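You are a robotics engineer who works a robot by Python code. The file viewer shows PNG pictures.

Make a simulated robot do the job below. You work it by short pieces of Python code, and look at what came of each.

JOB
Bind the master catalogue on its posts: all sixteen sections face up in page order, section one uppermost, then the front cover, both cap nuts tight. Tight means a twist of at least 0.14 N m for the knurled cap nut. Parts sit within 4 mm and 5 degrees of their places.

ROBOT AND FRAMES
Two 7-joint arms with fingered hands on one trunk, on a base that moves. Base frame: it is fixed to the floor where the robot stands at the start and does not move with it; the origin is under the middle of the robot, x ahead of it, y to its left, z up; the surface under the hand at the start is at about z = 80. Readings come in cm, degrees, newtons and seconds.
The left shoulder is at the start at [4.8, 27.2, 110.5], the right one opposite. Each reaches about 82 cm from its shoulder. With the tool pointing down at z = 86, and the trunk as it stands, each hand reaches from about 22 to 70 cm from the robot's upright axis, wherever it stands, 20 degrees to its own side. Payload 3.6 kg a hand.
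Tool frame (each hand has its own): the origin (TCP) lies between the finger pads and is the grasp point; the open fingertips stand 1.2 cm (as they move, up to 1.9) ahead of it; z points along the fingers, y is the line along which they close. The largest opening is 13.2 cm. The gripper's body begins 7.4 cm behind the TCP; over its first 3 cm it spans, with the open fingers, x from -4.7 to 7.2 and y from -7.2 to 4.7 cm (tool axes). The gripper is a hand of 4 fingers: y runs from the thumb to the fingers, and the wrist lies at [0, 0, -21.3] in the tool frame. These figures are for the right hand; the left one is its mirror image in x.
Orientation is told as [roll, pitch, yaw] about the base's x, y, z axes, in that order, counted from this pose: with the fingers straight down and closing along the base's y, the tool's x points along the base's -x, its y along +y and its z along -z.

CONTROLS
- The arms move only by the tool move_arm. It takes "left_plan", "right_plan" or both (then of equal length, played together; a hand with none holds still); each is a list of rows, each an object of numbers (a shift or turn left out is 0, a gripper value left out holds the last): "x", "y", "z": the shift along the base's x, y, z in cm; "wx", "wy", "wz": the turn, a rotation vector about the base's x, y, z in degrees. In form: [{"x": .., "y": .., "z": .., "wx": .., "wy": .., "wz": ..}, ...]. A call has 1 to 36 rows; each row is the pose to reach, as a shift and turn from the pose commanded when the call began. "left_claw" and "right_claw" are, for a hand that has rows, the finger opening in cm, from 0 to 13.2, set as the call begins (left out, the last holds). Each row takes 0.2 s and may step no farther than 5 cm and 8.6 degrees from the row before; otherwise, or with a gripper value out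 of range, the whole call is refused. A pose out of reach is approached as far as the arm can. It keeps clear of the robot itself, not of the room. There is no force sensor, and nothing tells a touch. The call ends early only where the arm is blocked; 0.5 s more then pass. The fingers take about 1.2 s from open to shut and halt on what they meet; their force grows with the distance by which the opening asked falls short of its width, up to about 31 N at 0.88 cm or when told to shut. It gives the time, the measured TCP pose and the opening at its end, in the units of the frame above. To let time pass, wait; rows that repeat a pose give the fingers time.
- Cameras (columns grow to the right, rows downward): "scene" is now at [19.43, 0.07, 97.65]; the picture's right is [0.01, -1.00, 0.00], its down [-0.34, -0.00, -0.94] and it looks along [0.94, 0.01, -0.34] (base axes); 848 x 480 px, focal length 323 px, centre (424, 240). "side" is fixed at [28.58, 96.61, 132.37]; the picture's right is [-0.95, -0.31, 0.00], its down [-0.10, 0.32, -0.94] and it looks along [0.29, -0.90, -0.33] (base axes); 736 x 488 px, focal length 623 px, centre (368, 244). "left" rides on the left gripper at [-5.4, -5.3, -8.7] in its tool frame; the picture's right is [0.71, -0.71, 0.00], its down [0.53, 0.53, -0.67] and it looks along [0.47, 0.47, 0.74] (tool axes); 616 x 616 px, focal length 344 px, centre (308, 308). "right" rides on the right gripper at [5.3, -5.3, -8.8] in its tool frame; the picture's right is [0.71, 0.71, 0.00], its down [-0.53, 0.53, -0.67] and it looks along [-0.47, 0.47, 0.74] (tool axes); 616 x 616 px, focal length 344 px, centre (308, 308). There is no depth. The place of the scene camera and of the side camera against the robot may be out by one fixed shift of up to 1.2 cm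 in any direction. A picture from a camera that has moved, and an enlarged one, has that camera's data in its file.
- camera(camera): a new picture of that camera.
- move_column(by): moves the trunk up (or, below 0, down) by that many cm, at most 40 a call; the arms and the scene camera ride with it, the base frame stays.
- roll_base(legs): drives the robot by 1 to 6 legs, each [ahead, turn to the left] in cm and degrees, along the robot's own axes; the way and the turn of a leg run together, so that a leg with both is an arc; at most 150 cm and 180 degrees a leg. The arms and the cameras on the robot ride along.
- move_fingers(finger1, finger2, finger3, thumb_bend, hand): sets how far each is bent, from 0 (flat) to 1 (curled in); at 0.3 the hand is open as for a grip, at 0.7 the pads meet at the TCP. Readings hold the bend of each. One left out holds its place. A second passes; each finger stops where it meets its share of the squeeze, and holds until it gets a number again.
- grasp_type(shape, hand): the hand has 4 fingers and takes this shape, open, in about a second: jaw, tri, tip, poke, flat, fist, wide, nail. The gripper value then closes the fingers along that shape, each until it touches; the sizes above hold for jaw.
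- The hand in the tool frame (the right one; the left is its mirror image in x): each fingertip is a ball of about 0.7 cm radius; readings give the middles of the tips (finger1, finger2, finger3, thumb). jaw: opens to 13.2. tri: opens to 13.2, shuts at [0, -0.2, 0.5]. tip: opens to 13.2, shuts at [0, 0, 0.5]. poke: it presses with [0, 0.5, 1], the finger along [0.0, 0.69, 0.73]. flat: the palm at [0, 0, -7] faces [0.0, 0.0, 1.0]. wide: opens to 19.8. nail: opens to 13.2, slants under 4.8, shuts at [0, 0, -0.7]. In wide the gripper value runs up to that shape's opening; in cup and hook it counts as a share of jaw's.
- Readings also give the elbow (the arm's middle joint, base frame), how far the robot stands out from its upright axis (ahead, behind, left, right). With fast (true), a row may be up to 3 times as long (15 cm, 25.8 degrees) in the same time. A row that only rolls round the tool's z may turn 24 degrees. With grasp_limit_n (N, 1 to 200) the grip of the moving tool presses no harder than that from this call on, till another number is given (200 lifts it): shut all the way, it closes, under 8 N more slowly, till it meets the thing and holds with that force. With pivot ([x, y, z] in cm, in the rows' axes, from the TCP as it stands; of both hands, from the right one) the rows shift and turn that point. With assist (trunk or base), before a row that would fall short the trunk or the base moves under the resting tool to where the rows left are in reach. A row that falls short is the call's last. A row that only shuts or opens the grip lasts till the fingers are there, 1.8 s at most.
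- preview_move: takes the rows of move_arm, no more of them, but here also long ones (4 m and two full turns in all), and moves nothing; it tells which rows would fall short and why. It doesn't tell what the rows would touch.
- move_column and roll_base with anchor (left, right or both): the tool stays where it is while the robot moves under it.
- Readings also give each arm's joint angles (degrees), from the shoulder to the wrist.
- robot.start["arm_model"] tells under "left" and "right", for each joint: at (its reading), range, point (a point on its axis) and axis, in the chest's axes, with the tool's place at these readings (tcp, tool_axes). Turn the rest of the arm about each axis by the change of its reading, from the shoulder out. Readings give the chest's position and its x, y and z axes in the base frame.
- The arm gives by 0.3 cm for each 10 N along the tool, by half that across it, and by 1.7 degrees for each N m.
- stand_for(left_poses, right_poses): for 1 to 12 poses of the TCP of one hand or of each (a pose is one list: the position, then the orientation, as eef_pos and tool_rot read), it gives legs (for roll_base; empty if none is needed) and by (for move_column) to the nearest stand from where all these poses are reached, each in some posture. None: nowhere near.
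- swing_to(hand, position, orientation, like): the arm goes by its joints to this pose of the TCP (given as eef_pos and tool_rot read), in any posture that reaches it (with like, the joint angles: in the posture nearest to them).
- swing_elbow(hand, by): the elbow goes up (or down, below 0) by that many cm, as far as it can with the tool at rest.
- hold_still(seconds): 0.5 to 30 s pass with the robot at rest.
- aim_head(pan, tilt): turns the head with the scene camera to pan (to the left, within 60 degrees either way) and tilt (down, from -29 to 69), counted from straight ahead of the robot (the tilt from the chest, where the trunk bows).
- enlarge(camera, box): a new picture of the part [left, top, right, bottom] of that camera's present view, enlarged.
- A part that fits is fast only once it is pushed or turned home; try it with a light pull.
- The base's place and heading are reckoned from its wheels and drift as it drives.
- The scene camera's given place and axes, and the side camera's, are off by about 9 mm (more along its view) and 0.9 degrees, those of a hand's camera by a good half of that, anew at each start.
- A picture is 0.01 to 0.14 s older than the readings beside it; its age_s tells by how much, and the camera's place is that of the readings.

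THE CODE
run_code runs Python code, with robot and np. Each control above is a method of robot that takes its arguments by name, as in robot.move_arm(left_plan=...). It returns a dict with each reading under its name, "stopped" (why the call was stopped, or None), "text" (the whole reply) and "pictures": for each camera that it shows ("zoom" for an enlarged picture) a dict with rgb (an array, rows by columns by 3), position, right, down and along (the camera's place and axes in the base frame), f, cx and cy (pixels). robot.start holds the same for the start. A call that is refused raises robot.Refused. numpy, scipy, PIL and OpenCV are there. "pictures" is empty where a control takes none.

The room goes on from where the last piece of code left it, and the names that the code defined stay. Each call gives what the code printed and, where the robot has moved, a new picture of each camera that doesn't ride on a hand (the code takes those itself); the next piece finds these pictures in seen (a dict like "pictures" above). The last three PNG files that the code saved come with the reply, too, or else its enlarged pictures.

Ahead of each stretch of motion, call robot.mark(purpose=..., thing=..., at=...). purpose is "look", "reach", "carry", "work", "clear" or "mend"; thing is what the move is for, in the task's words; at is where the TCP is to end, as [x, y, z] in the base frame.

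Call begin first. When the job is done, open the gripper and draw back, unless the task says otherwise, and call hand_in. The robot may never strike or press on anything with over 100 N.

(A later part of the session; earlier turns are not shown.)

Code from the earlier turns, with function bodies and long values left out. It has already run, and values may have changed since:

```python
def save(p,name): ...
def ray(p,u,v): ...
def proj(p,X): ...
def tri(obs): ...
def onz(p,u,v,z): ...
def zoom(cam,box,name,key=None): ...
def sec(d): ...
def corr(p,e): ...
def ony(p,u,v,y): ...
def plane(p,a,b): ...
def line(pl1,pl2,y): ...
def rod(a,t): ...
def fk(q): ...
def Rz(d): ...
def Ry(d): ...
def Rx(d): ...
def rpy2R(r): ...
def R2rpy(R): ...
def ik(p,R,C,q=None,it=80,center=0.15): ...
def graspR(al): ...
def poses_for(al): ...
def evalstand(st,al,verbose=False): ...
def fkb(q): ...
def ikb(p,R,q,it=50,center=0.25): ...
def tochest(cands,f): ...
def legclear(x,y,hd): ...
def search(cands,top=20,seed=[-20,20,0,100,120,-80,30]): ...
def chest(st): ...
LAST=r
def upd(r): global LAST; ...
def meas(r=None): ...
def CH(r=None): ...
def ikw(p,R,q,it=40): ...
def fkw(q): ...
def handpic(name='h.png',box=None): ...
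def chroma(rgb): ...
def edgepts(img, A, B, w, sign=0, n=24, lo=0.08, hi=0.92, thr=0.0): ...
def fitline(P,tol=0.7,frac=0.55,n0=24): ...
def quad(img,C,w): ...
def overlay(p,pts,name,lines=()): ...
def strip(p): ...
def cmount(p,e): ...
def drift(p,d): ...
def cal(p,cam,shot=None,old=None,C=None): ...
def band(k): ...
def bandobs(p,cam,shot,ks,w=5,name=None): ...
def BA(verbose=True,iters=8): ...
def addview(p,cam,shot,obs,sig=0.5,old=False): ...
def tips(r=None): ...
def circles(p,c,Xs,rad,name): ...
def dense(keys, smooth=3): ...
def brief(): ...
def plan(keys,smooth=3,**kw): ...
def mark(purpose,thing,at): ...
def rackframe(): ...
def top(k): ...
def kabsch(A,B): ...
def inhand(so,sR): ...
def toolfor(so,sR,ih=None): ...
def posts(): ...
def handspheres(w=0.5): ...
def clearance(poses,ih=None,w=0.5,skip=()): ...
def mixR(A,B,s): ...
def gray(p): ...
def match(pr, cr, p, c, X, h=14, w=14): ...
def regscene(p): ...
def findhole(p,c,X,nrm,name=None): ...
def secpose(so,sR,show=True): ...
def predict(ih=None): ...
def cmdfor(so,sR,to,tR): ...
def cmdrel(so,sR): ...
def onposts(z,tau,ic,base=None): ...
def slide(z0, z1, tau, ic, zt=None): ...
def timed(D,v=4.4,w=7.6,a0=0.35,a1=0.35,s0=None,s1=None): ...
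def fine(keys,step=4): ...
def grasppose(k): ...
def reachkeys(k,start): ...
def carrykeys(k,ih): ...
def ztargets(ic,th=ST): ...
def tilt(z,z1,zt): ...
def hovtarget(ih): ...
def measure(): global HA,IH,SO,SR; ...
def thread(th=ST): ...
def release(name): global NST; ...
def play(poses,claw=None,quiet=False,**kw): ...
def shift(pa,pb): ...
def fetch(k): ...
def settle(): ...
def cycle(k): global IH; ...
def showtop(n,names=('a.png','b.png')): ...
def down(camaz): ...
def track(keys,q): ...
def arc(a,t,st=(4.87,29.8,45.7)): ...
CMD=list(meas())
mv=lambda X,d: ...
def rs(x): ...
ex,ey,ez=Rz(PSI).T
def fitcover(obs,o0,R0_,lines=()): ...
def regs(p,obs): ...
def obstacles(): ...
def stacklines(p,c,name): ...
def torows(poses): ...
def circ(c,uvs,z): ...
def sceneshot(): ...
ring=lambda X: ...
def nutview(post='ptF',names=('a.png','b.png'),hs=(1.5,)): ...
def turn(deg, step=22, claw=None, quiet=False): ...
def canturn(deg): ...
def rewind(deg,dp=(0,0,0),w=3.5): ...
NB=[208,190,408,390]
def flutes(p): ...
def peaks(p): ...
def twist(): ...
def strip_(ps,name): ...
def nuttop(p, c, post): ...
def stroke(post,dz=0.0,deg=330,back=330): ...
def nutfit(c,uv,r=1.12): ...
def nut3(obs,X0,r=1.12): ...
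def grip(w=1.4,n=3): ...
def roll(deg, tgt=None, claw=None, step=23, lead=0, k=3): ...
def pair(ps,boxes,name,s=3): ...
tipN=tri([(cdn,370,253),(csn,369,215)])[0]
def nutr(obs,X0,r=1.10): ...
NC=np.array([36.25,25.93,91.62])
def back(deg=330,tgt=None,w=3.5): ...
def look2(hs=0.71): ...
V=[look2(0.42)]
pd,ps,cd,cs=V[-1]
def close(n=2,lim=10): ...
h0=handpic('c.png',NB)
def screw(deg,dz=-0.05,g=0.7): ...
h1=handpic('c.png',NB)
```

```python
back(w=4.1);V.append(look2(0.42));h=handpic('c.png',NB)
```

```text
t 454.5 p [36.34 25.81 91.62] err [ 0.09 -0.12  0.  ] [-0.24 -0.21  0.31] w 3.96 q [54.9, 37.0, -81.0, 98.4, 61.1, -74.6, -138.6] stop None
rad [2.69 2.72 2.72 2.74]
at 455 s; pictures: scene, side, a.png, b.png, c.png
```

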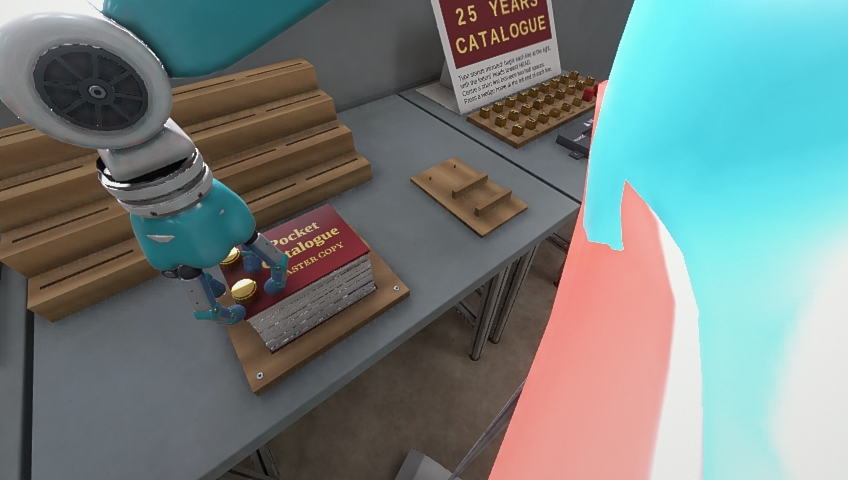

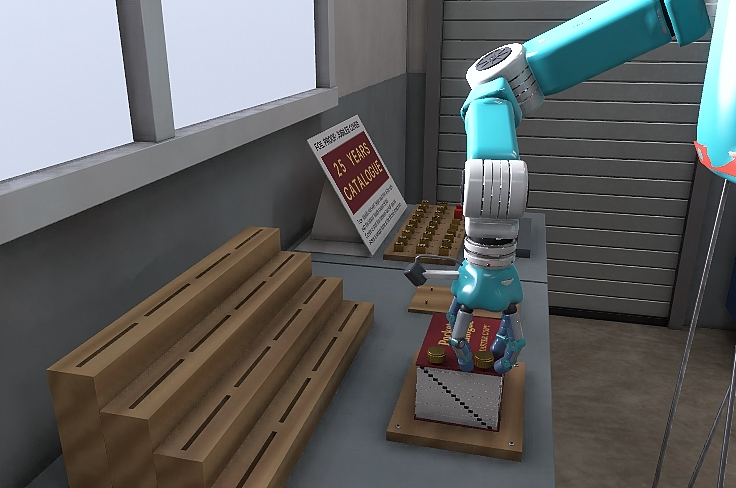

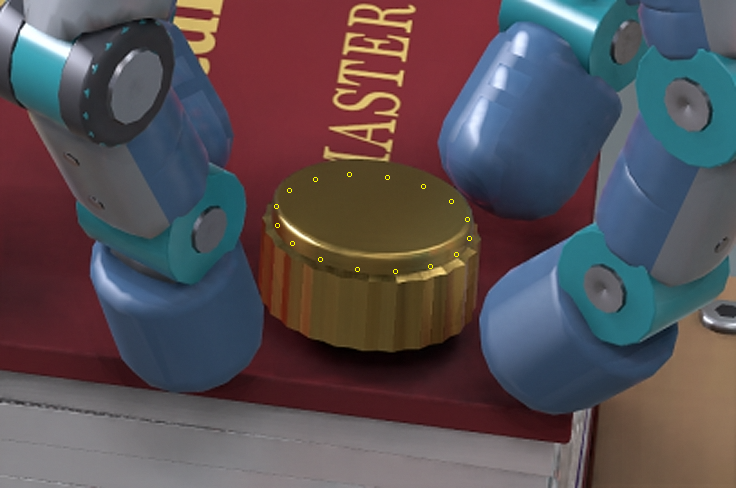

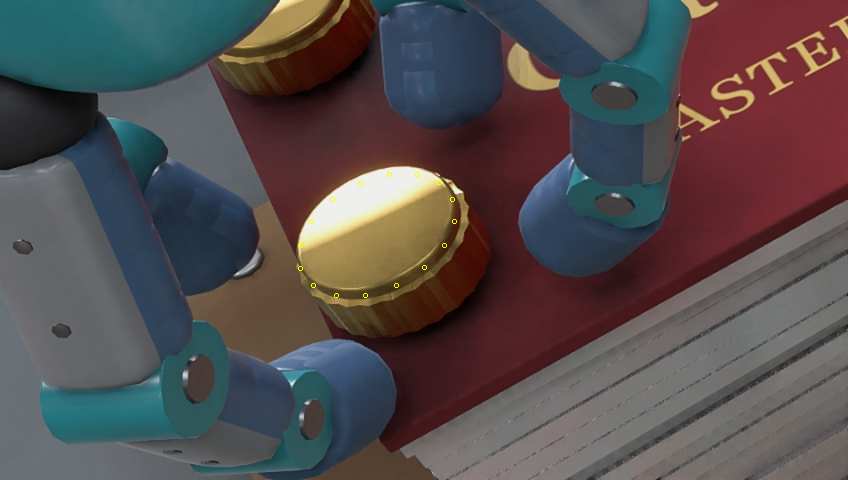

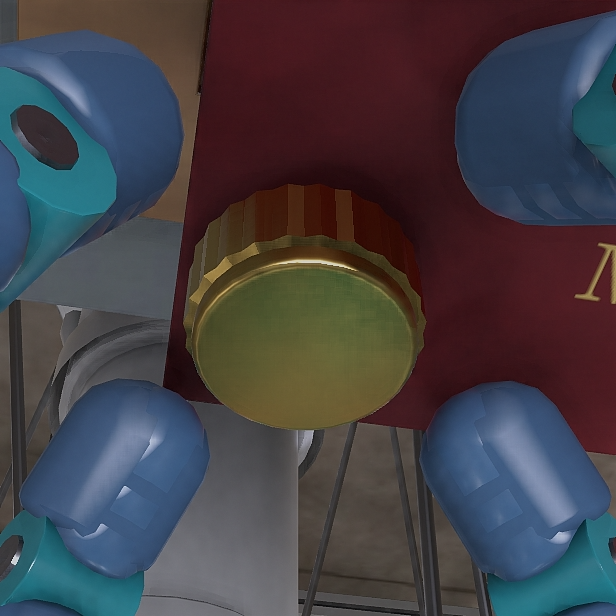

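```python
def good(rad): return LAST['right_gripper_width']<2.7 and rad.max()<2.05 and rad.mean()<1.78
mark('work','second cap nut: screw it down',CMD[0])
rad=close(3);h0=handpic('c.png',NB)
if good(rad):
    screw(330)
    h1=handpic('c.png',NB);pd=zoom('side',[380,300,540,420],'a.png');pair([h0,h1],[(210,160,410,300)]*2,'b.png',3)
```

```text
t 455.9 grip 1.95 rad [1.47 1.71 1.81 1.61] tipz [0.54 0.52 0.63 0.53] err [ 0.07 -0.08 -0.04] twist -0.1
t 459.6 p [36.33 25.94 91.58] err [-0.04 -0.02  0.01] [-0.2   0.1  -0.49] w 1.94 q [13.3, -6.3, -14.1, 96.2, -2.7, -110.1, 135.1] stop None
off [-0.12  0.03  0.  ] rad [1.47 1.71 1.69 1.61] tipz [0.54 0.52 0.47 0.53]
at 460 s; pictures: scene, side, c.png, a.png, b.png
```

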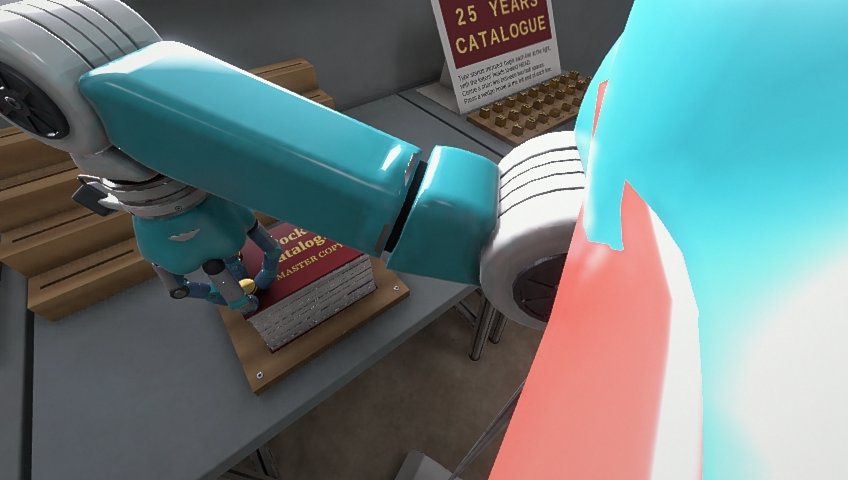

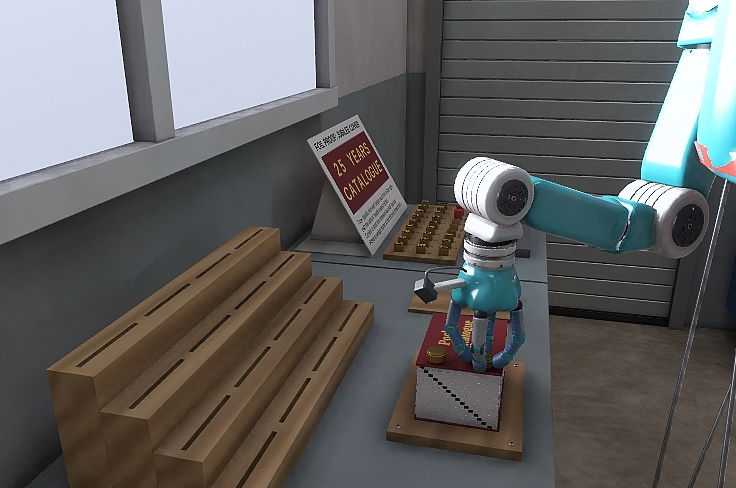

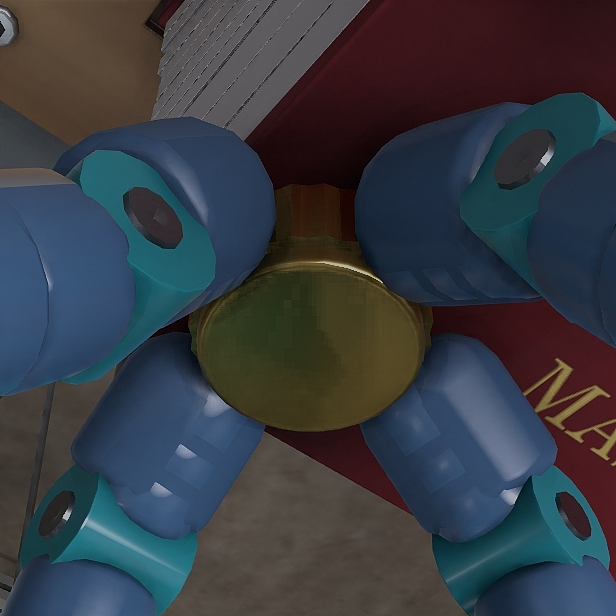

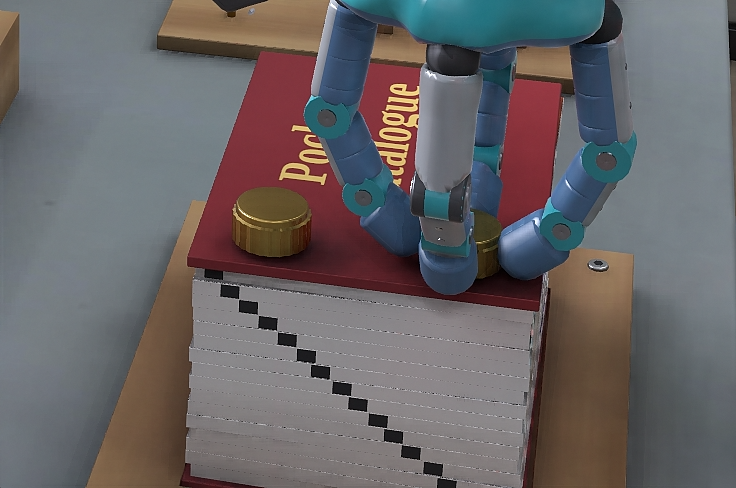

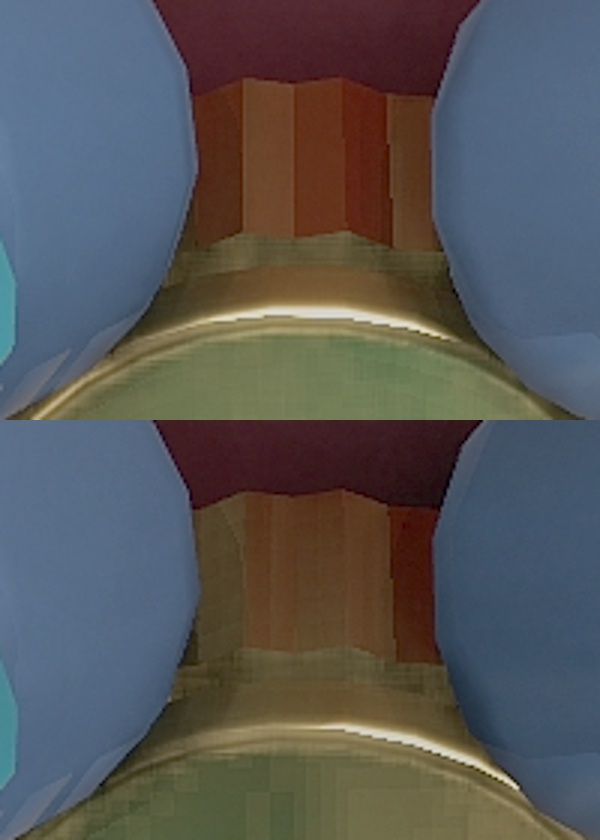

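```python
back(w=4.1);V.append(look2(0.42));h=handpic('c.png',NB)
def edge(p,x0,y0,y1):
    a=np.asarray(p['rgb'],float)[y0:y1,x0-8:x0+8].mean(1);g=a[:,1]/(a[:,0]+1);lo,hi=g[:3].mean(),g[-3:].mean();return y0+float(np.sum((hi-g)/(hi-lo)))
for v in V: print(round(edge(v[0],400,145,185),2))
pf=zoom('side',[412,330,467,375],'x.png');print('far',edge(pf,325,165,195))
```

```text
t 464.4 p [36.31 25.77 91.53] err [ 0.06 -0.16 -0.09] [-0.24 -0.21 -0.09] w 4.17 q [55.3, 37.1, -81.4, 98.6, 61.3, -74.2, -138.0] stop None
rad [2.77 2.68 2.65 2.82]
156.93
164.38
167.08
far 173.19606832808373
at 464 s; pictures: scene, side, b.png, c.png, x.png
```

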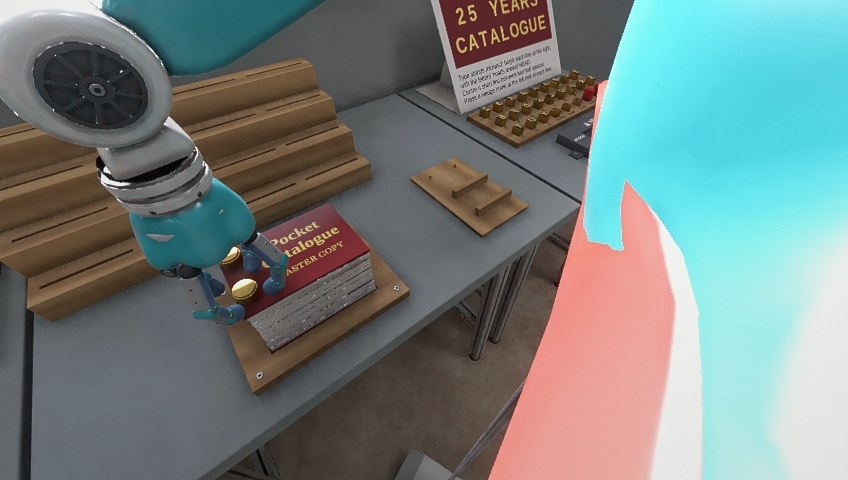

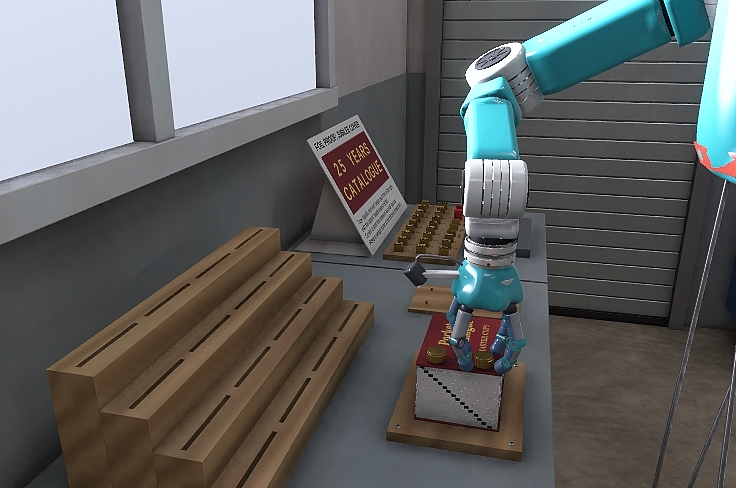

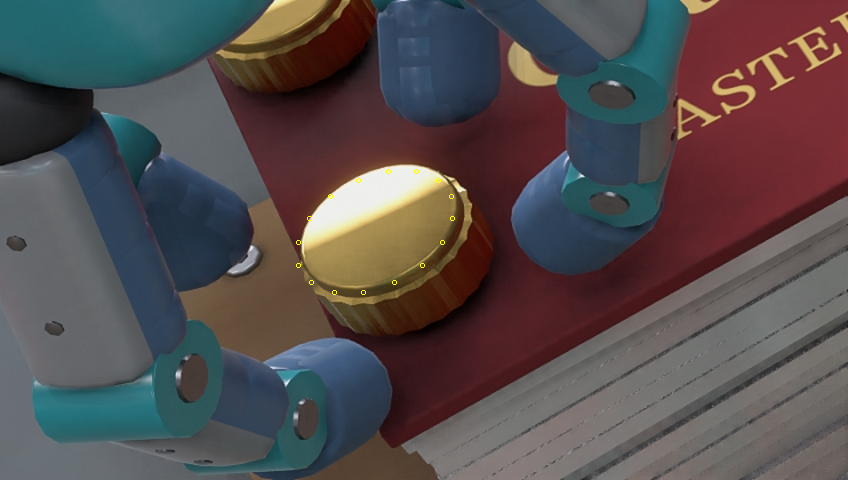

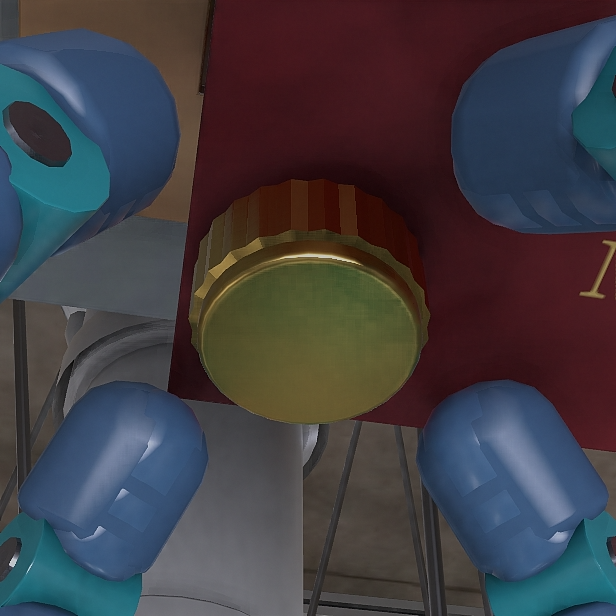

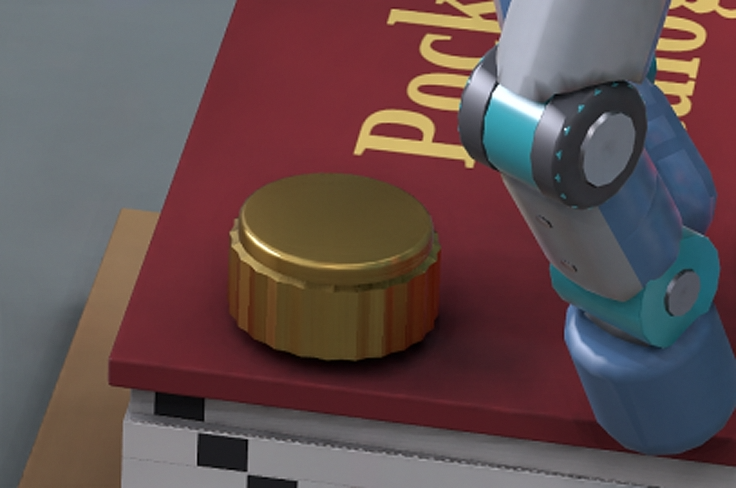

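```python
mark('work','second cap nut: screw it down',CMD[0])
rad=close(3);h0=handpic('c.png',NB)
if good(rad):
    screw(330)
    h1=handpic('c.png',NB);pd=zoom('side',[380,300,540,420],'a.png');pair([h0,h1],[(210,160,410,300)]*2,'b.png',3)
```

```text
t 465.5 grip 2.5 rad [1.57 1.75 1.8  1.6 ] tipz [0.29 0.38 0.42 0.48] err [-0.01 -0.11 -0.02] twist 0.01
t 469.3 p [36.23 25.87 91.58] err [-0.1  -0.11  0.01] [-0.   -0.1  -0.29] w 2.32 q [13.1, -5.8, -14.8, 96.6, -2.2, -109.9, 135.5] stop None
off [-0.1 -0.   0. ] rad [1.52 1.75 1.8  1.6 ] tipz [0.34 0.38 0.42 0.48]
at 469 s; pictures: scene, side, c.png, a.png, b.png
```

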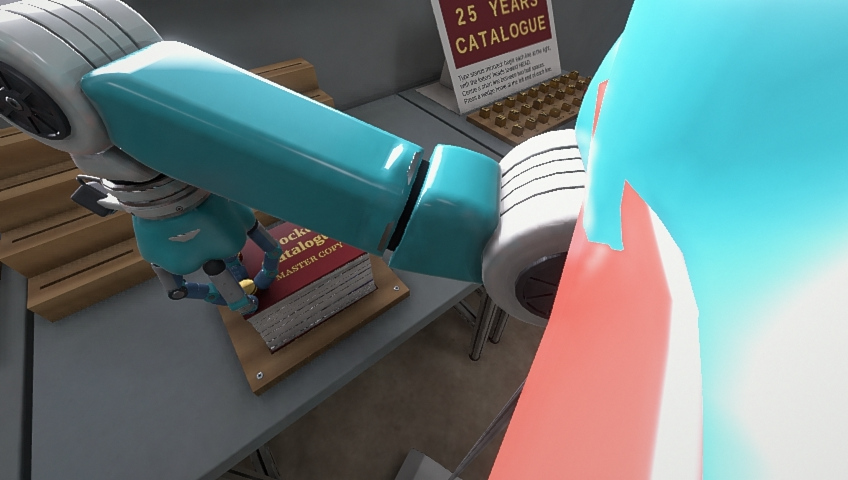

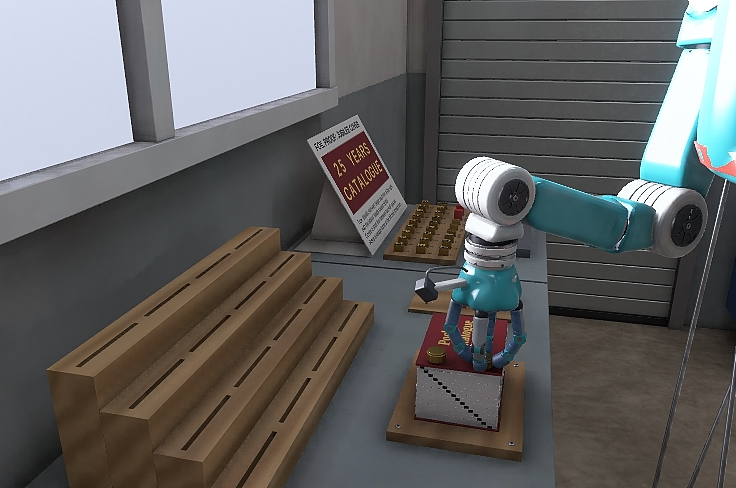

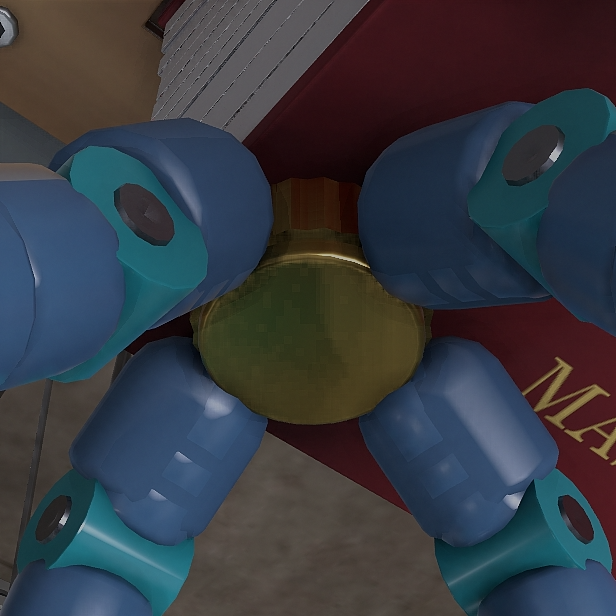

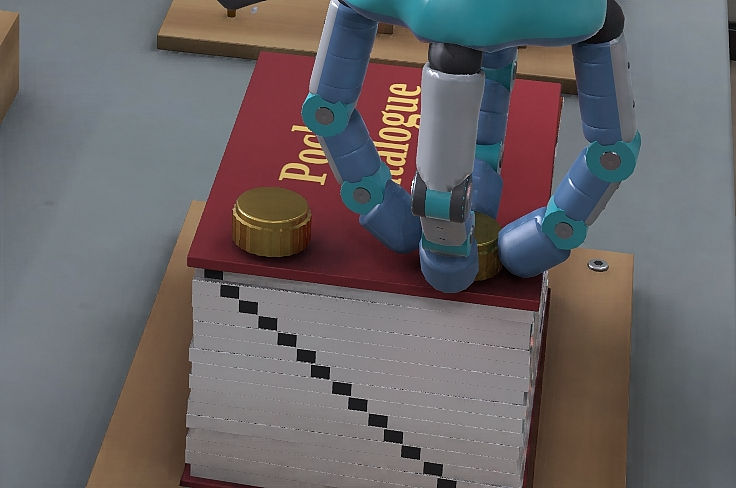

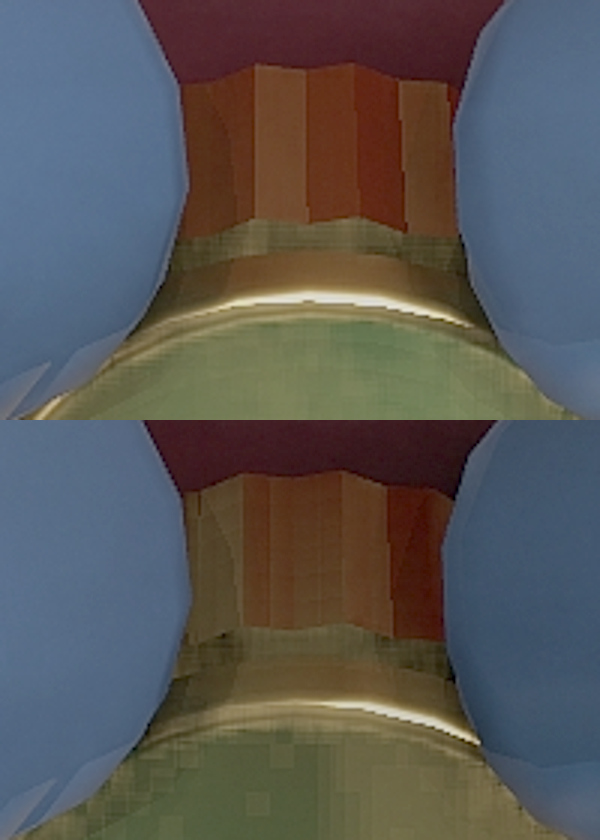

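```python
NC=np.array([36.22,25.9,91.6])
back(w=4.1);V.append(look2(0.42));h=handpic('x.png',NB)
for v in V: print(round(edge(v[0],400,145,190),2))
pf=zoom('side',[412,330,467,375],'x.png');print('far',edge(pf,325,165,195))
save(h,'c.png');pd,ps,cd,cs=V[-1]
for p_,c_,n_ in((pd,cd,'a.png'),(ps,cs,'b.png')): overlay(p_,proj(c_,ring(tipN+0.42*ez)),n_)
```

```text
t 474.1 p [36.4  25.89 91.67] err [ 0.18 -0.01  0.07] [-0.32 -0.16  0.2 ] w 3.92 q [55.5, 37.0, -81.8, 98.4, 61.5, -73.9, -138.2] stop None
rad [2.69 2.75 2.66 2.68]
157.18
164.51
167.06
172.78
far 173.2390800051097
at 474 s; pictures: scene, side, c.png, a.png, b.png
```

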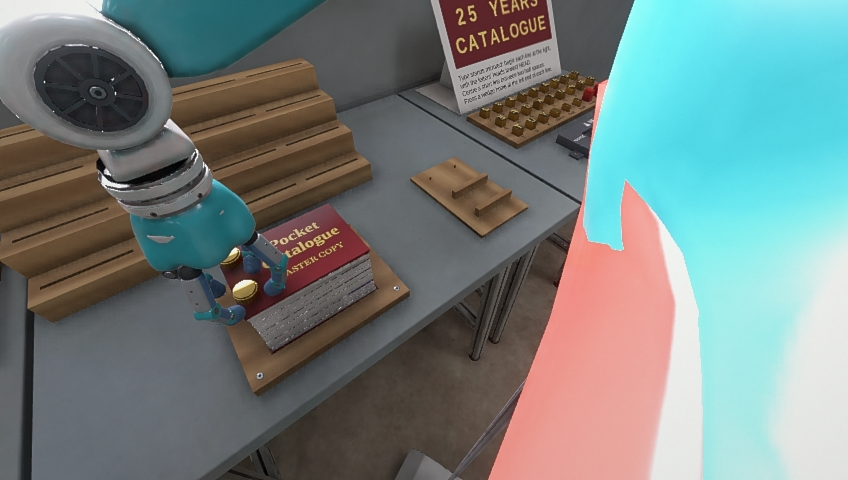

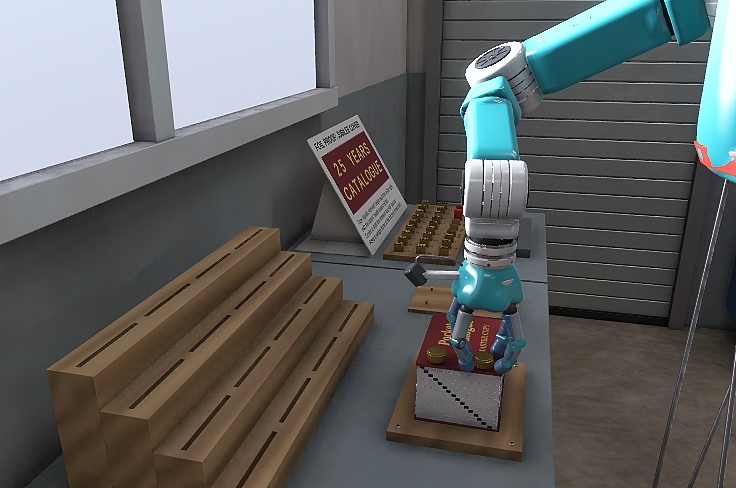

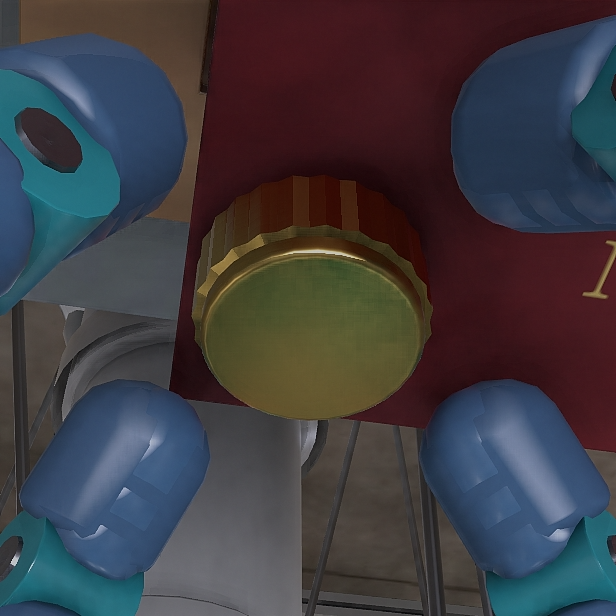

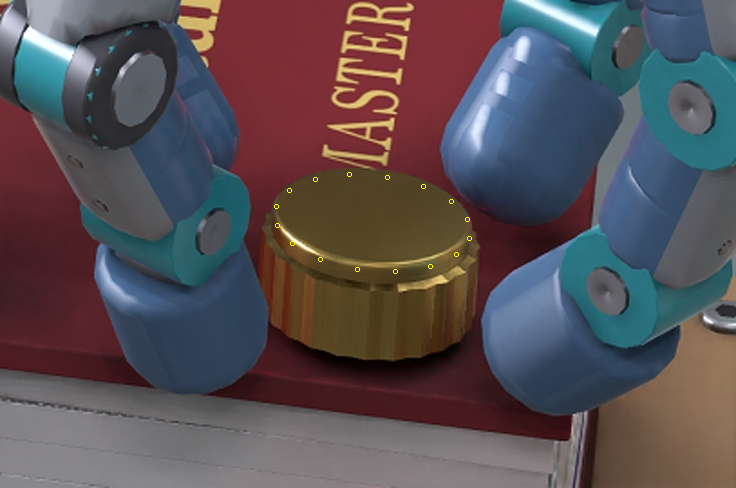

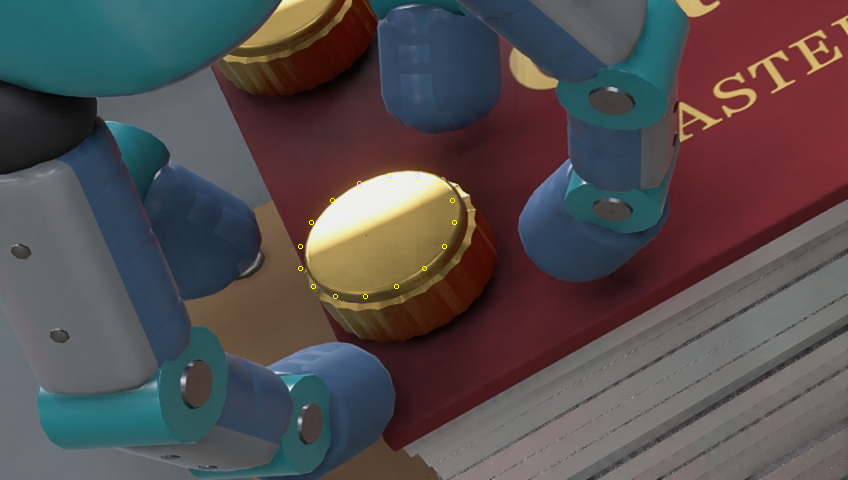

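```python
mark('work','second cap nut: screw it down to its seat',CMD[0])
rad=close(3);H=[handpic('c.png',NB)]
def step(deg,dz=None):
    screw(deg,dz=-0.05*deg/330);H.append(handpic('c.png',NB));zoom('side',[380,300,540,420],'a.png');pair(H[-3:],[(210,160,410,280)]*len(H[-3:]),'b.png',3)
if good(rad): step(97.5)
```

```text
t 475.4 grip 1.89 rad [1.57 1.75 1.75 1.58] tipz [0.39 0.52 0.58 0.54] err [0.14 0.03 0.02] twist 0.01
t 477.1 p [36.31 25.75 91.63] err [ 0.08 -0.06  0.04] [ 0.19  0.24 -0.19] w 1.78 q [42.4, 33.5, -64.8, 98.3, 52.3, -85.5, -48.7] stop None
off [-0.08 -0.02  0.  ] rad [1.6  1.84 1.75 1.58] tipz [0.48 0.58 0.58 0.54]
at 477 s; pictures: scene, side, c.png, a.png, b.png
```

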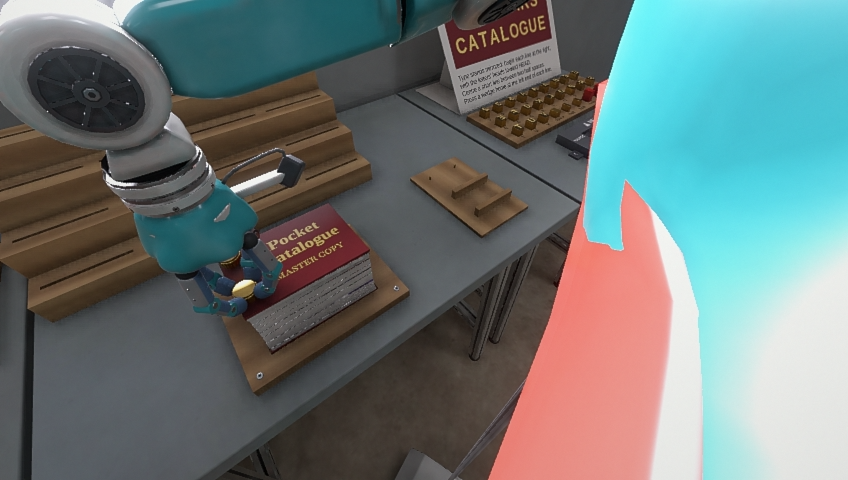

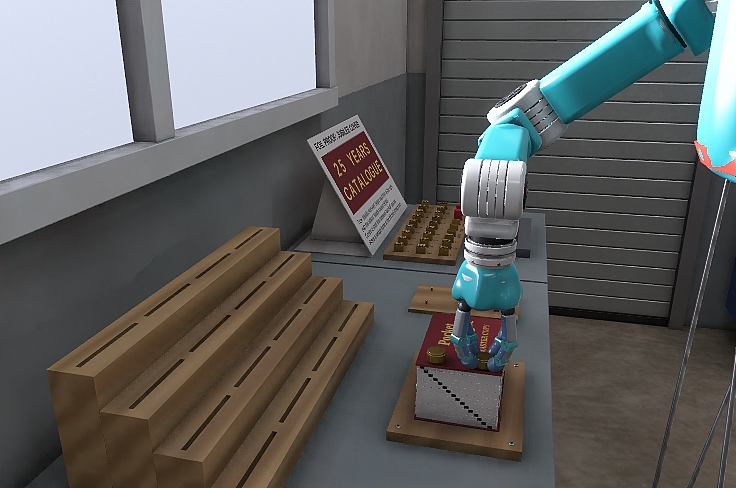

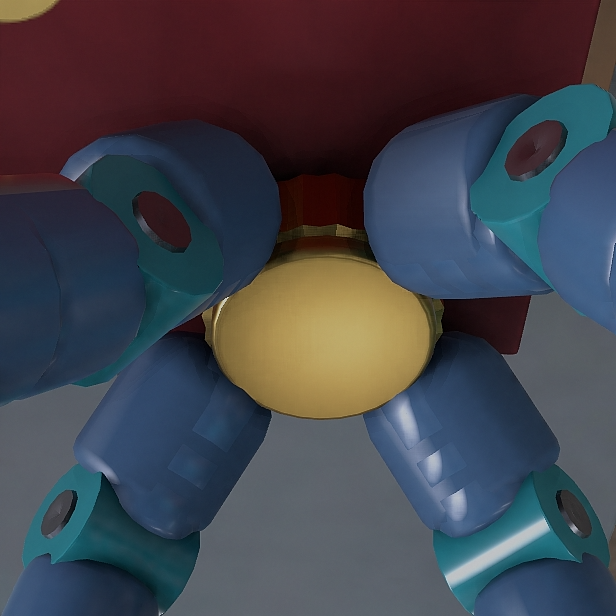

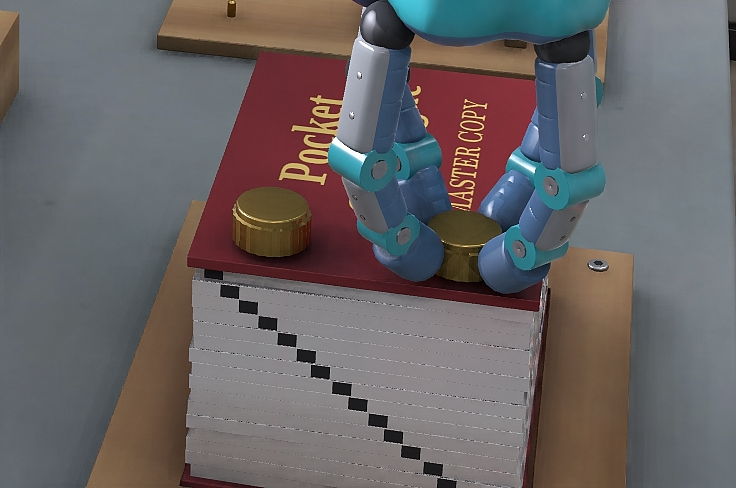

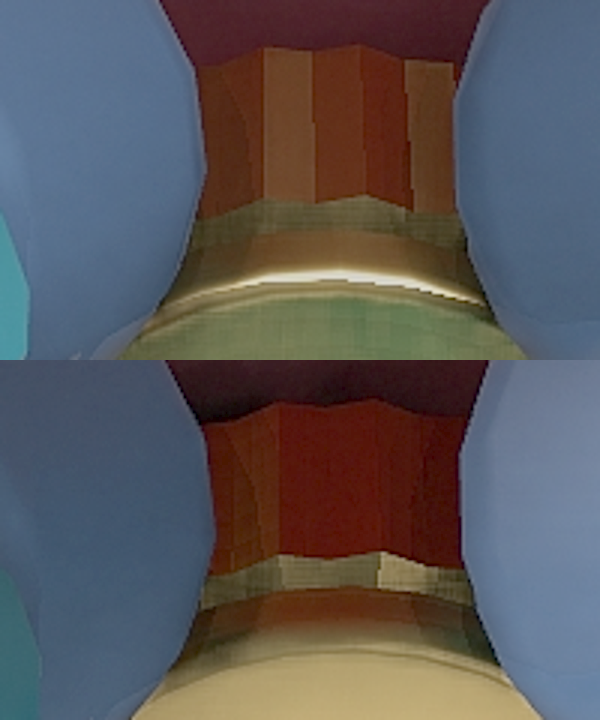

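```python
step(52.5)
```

```text
t 478.3 p [36.17 25.77 91.53] err [ 0.   -0.04 -0.05] [-0.1   0.3  -0.09] w 1.78 q [35.0, 28.8, -54.7, 97.9, 45.2, -93.0, -2.5] stop None
off [-0.04  0.1   0.  ] rad [1.6  1.76 1.75 1.58] tipz [0.48 0.56 0.58 0.54]
at 478 s; pictures: scene, side, c.png, a.png, b.png
```

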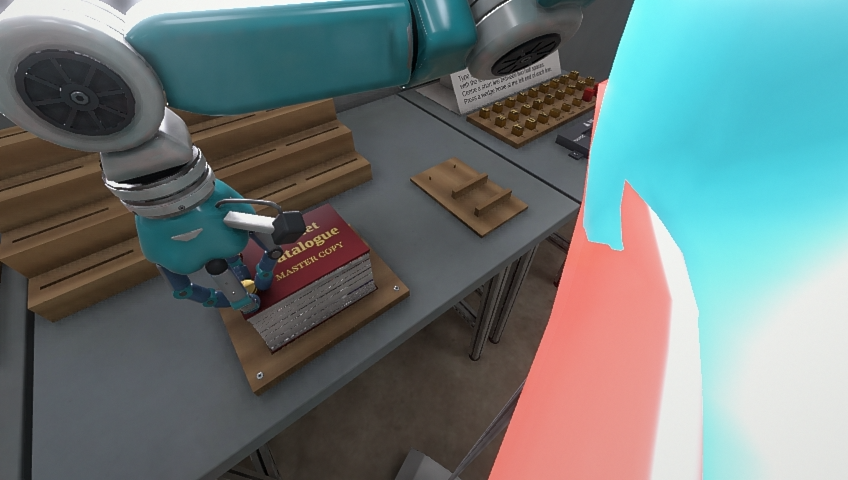

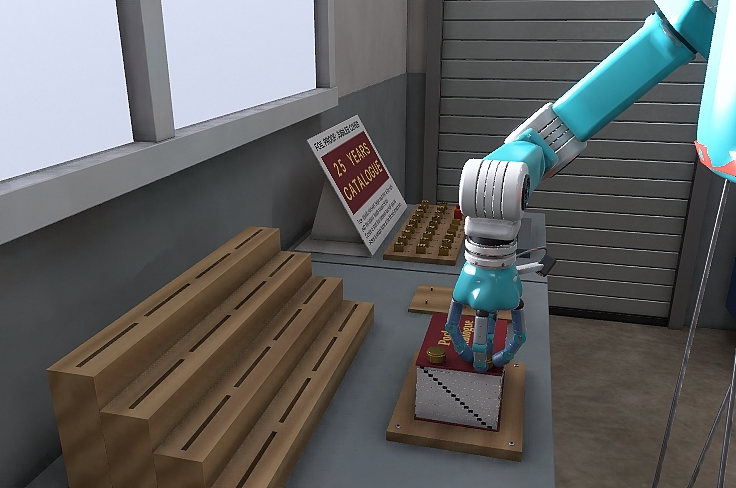

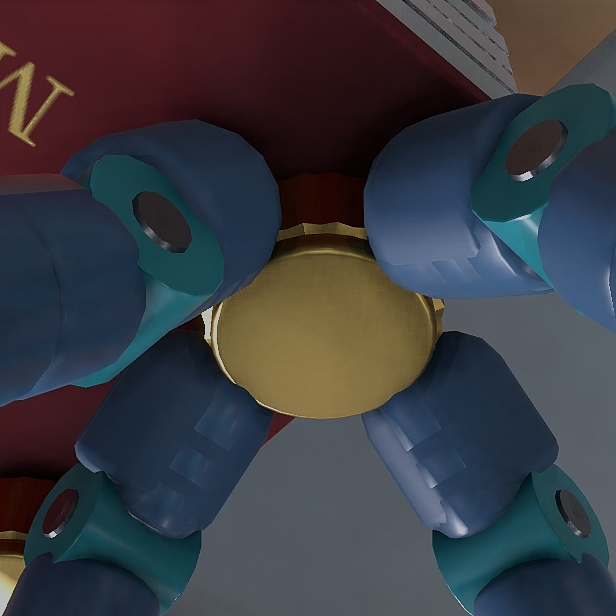

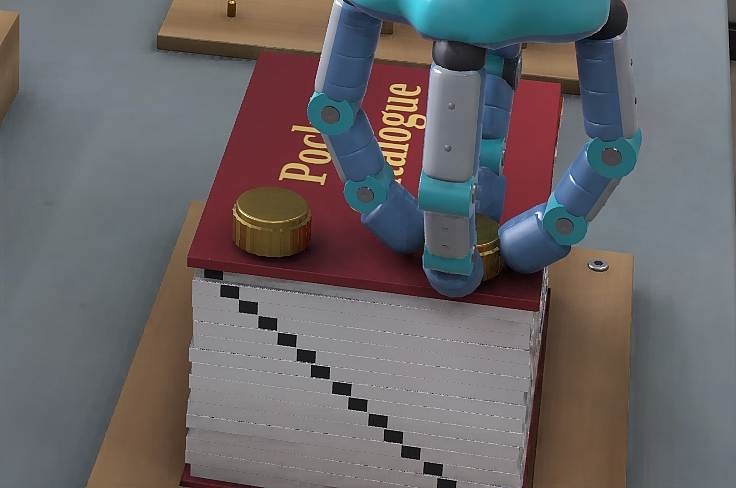

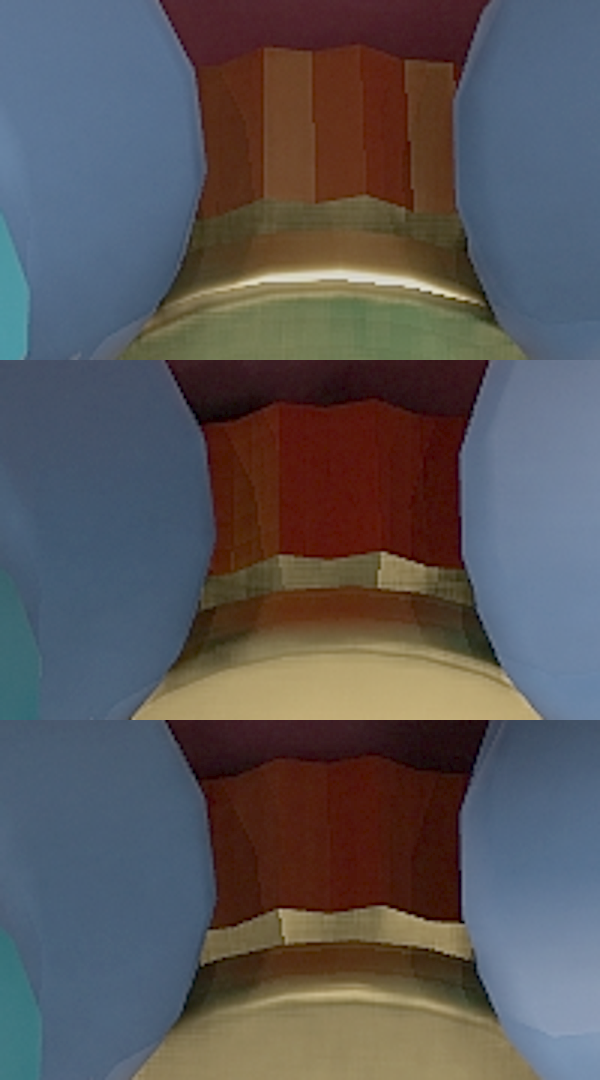

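```python
step(52.5)
```

```text
t 479.6 p [36.21 25.89 91.42] err [ 0.07 -0.01 -0.15] [-0.16  0.38 -0.09] w 1.81 q [27.0, 21.1, -42.6, 97.4, 34.6, -100.9, 40.5] stop None
off [0.05 0.06 0.  ] rad [1.76 1.64 1.57 1.56] tipz [0.55 0.51 0.47 0.68]
at 480 s; pictures: scene, side, c.png, a.png, b.png
```

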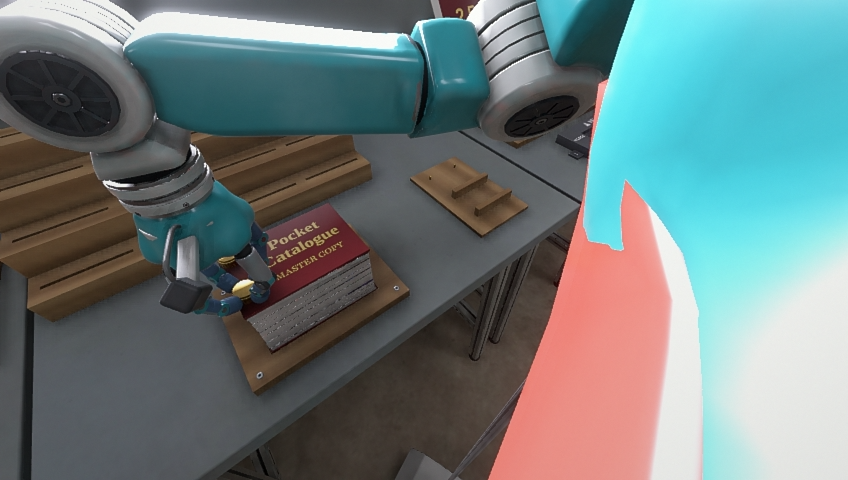

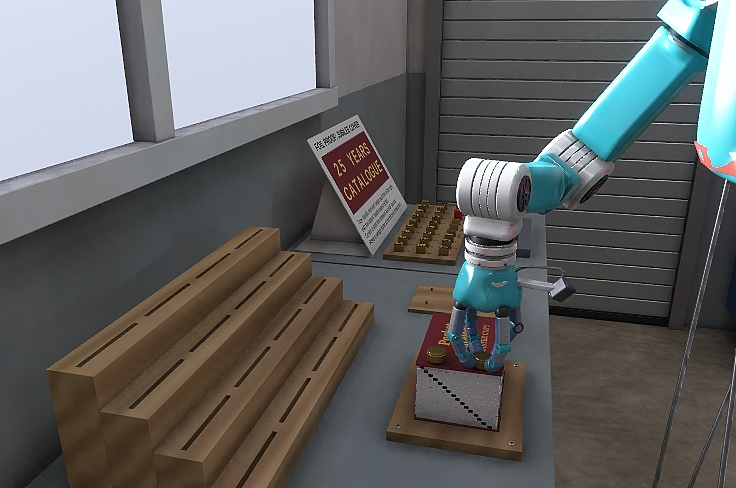

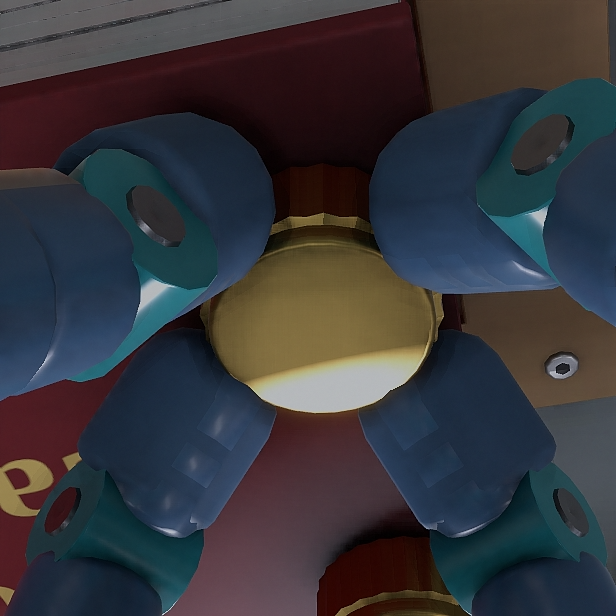

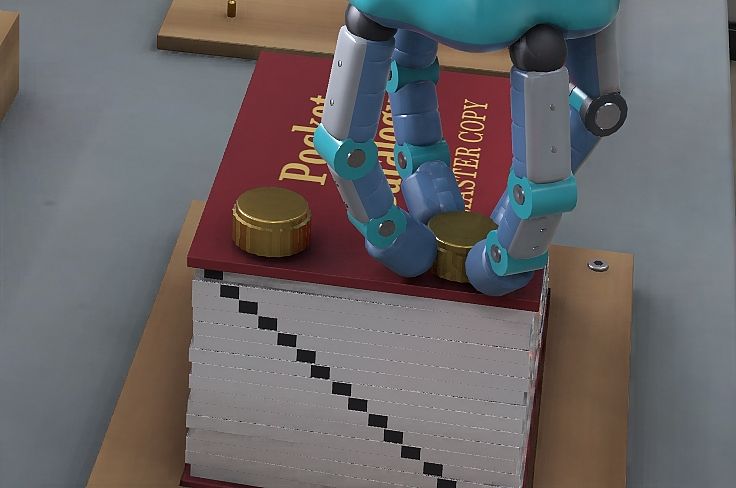

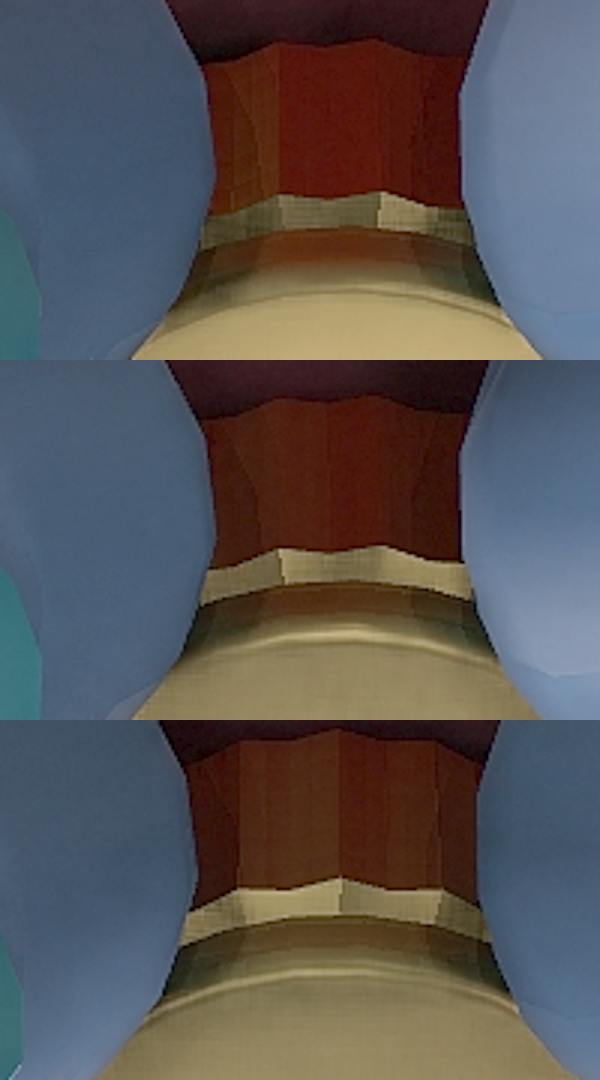

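```python
mark('work','second cap nut: tighten it',CMD[0])
p,R=CMD;CMDz=p+0.05*ez
play([(CMDz,R.copy())]*2,claw=1.4,grasp_limit_n=200);print(LAST['right_fingertips'])
H=[handpic('c.png',NB)];D=[zoom('side',[456,336,511,381],'a.png')]
def twiststep(deg):
    p,R=CMD;play([(p.copy(),Rz(-deg*t)@R) for t in(.25,.65,1)]);T=np.array(LAST['right_fingertips']);print('rad',np.linalg.norm(T[:,:2],axis=1).round(2),'tipz',T[:,2])
    H.append(handpic('x.png',NB));D.append(zoom('side',[456,336,511,381],'x.png'));zoom('side',[380,300,540,420],'a.png')
    pair(H[-3:],[(210,150,410,270)]*len(H[-3:]),'b.png',3);pair(D[-3:],[(270,260,430,370)]*len(D[-3:]),'c.png',3)
twiststep(11)
```

```text
t 480.5 p [36.2  25.88 91.42] err [ 0.06 -0.02 -0.2 ] [-0.1   0.3  -0.09] w 1.82 q [26.9, 21.2, -42.6, 97.6, 34.5, -100.9, 40.6] stop None
[[1.76, -0.03, 0.55], [-0.09, 1.64, 0.51], [-1.57, 0.04, 0.47], [-0.06, -1.45, 0.5]]
t 481.6 p [36.21 25.89 91.44] err [ 0.07 -0.01 -0.18] [0.   0.45 0.31] w 1.82 q [25.4, 19.4, -40.2, 97.5, 32.2, -102.3, 48.9] stop None
rad [1.59 1.64 1.57 1.45] tipz [0.42 0.47 0.47 0.5 ]
at 482 s; pictures: scene, side, a.png, b.png, c.png
```

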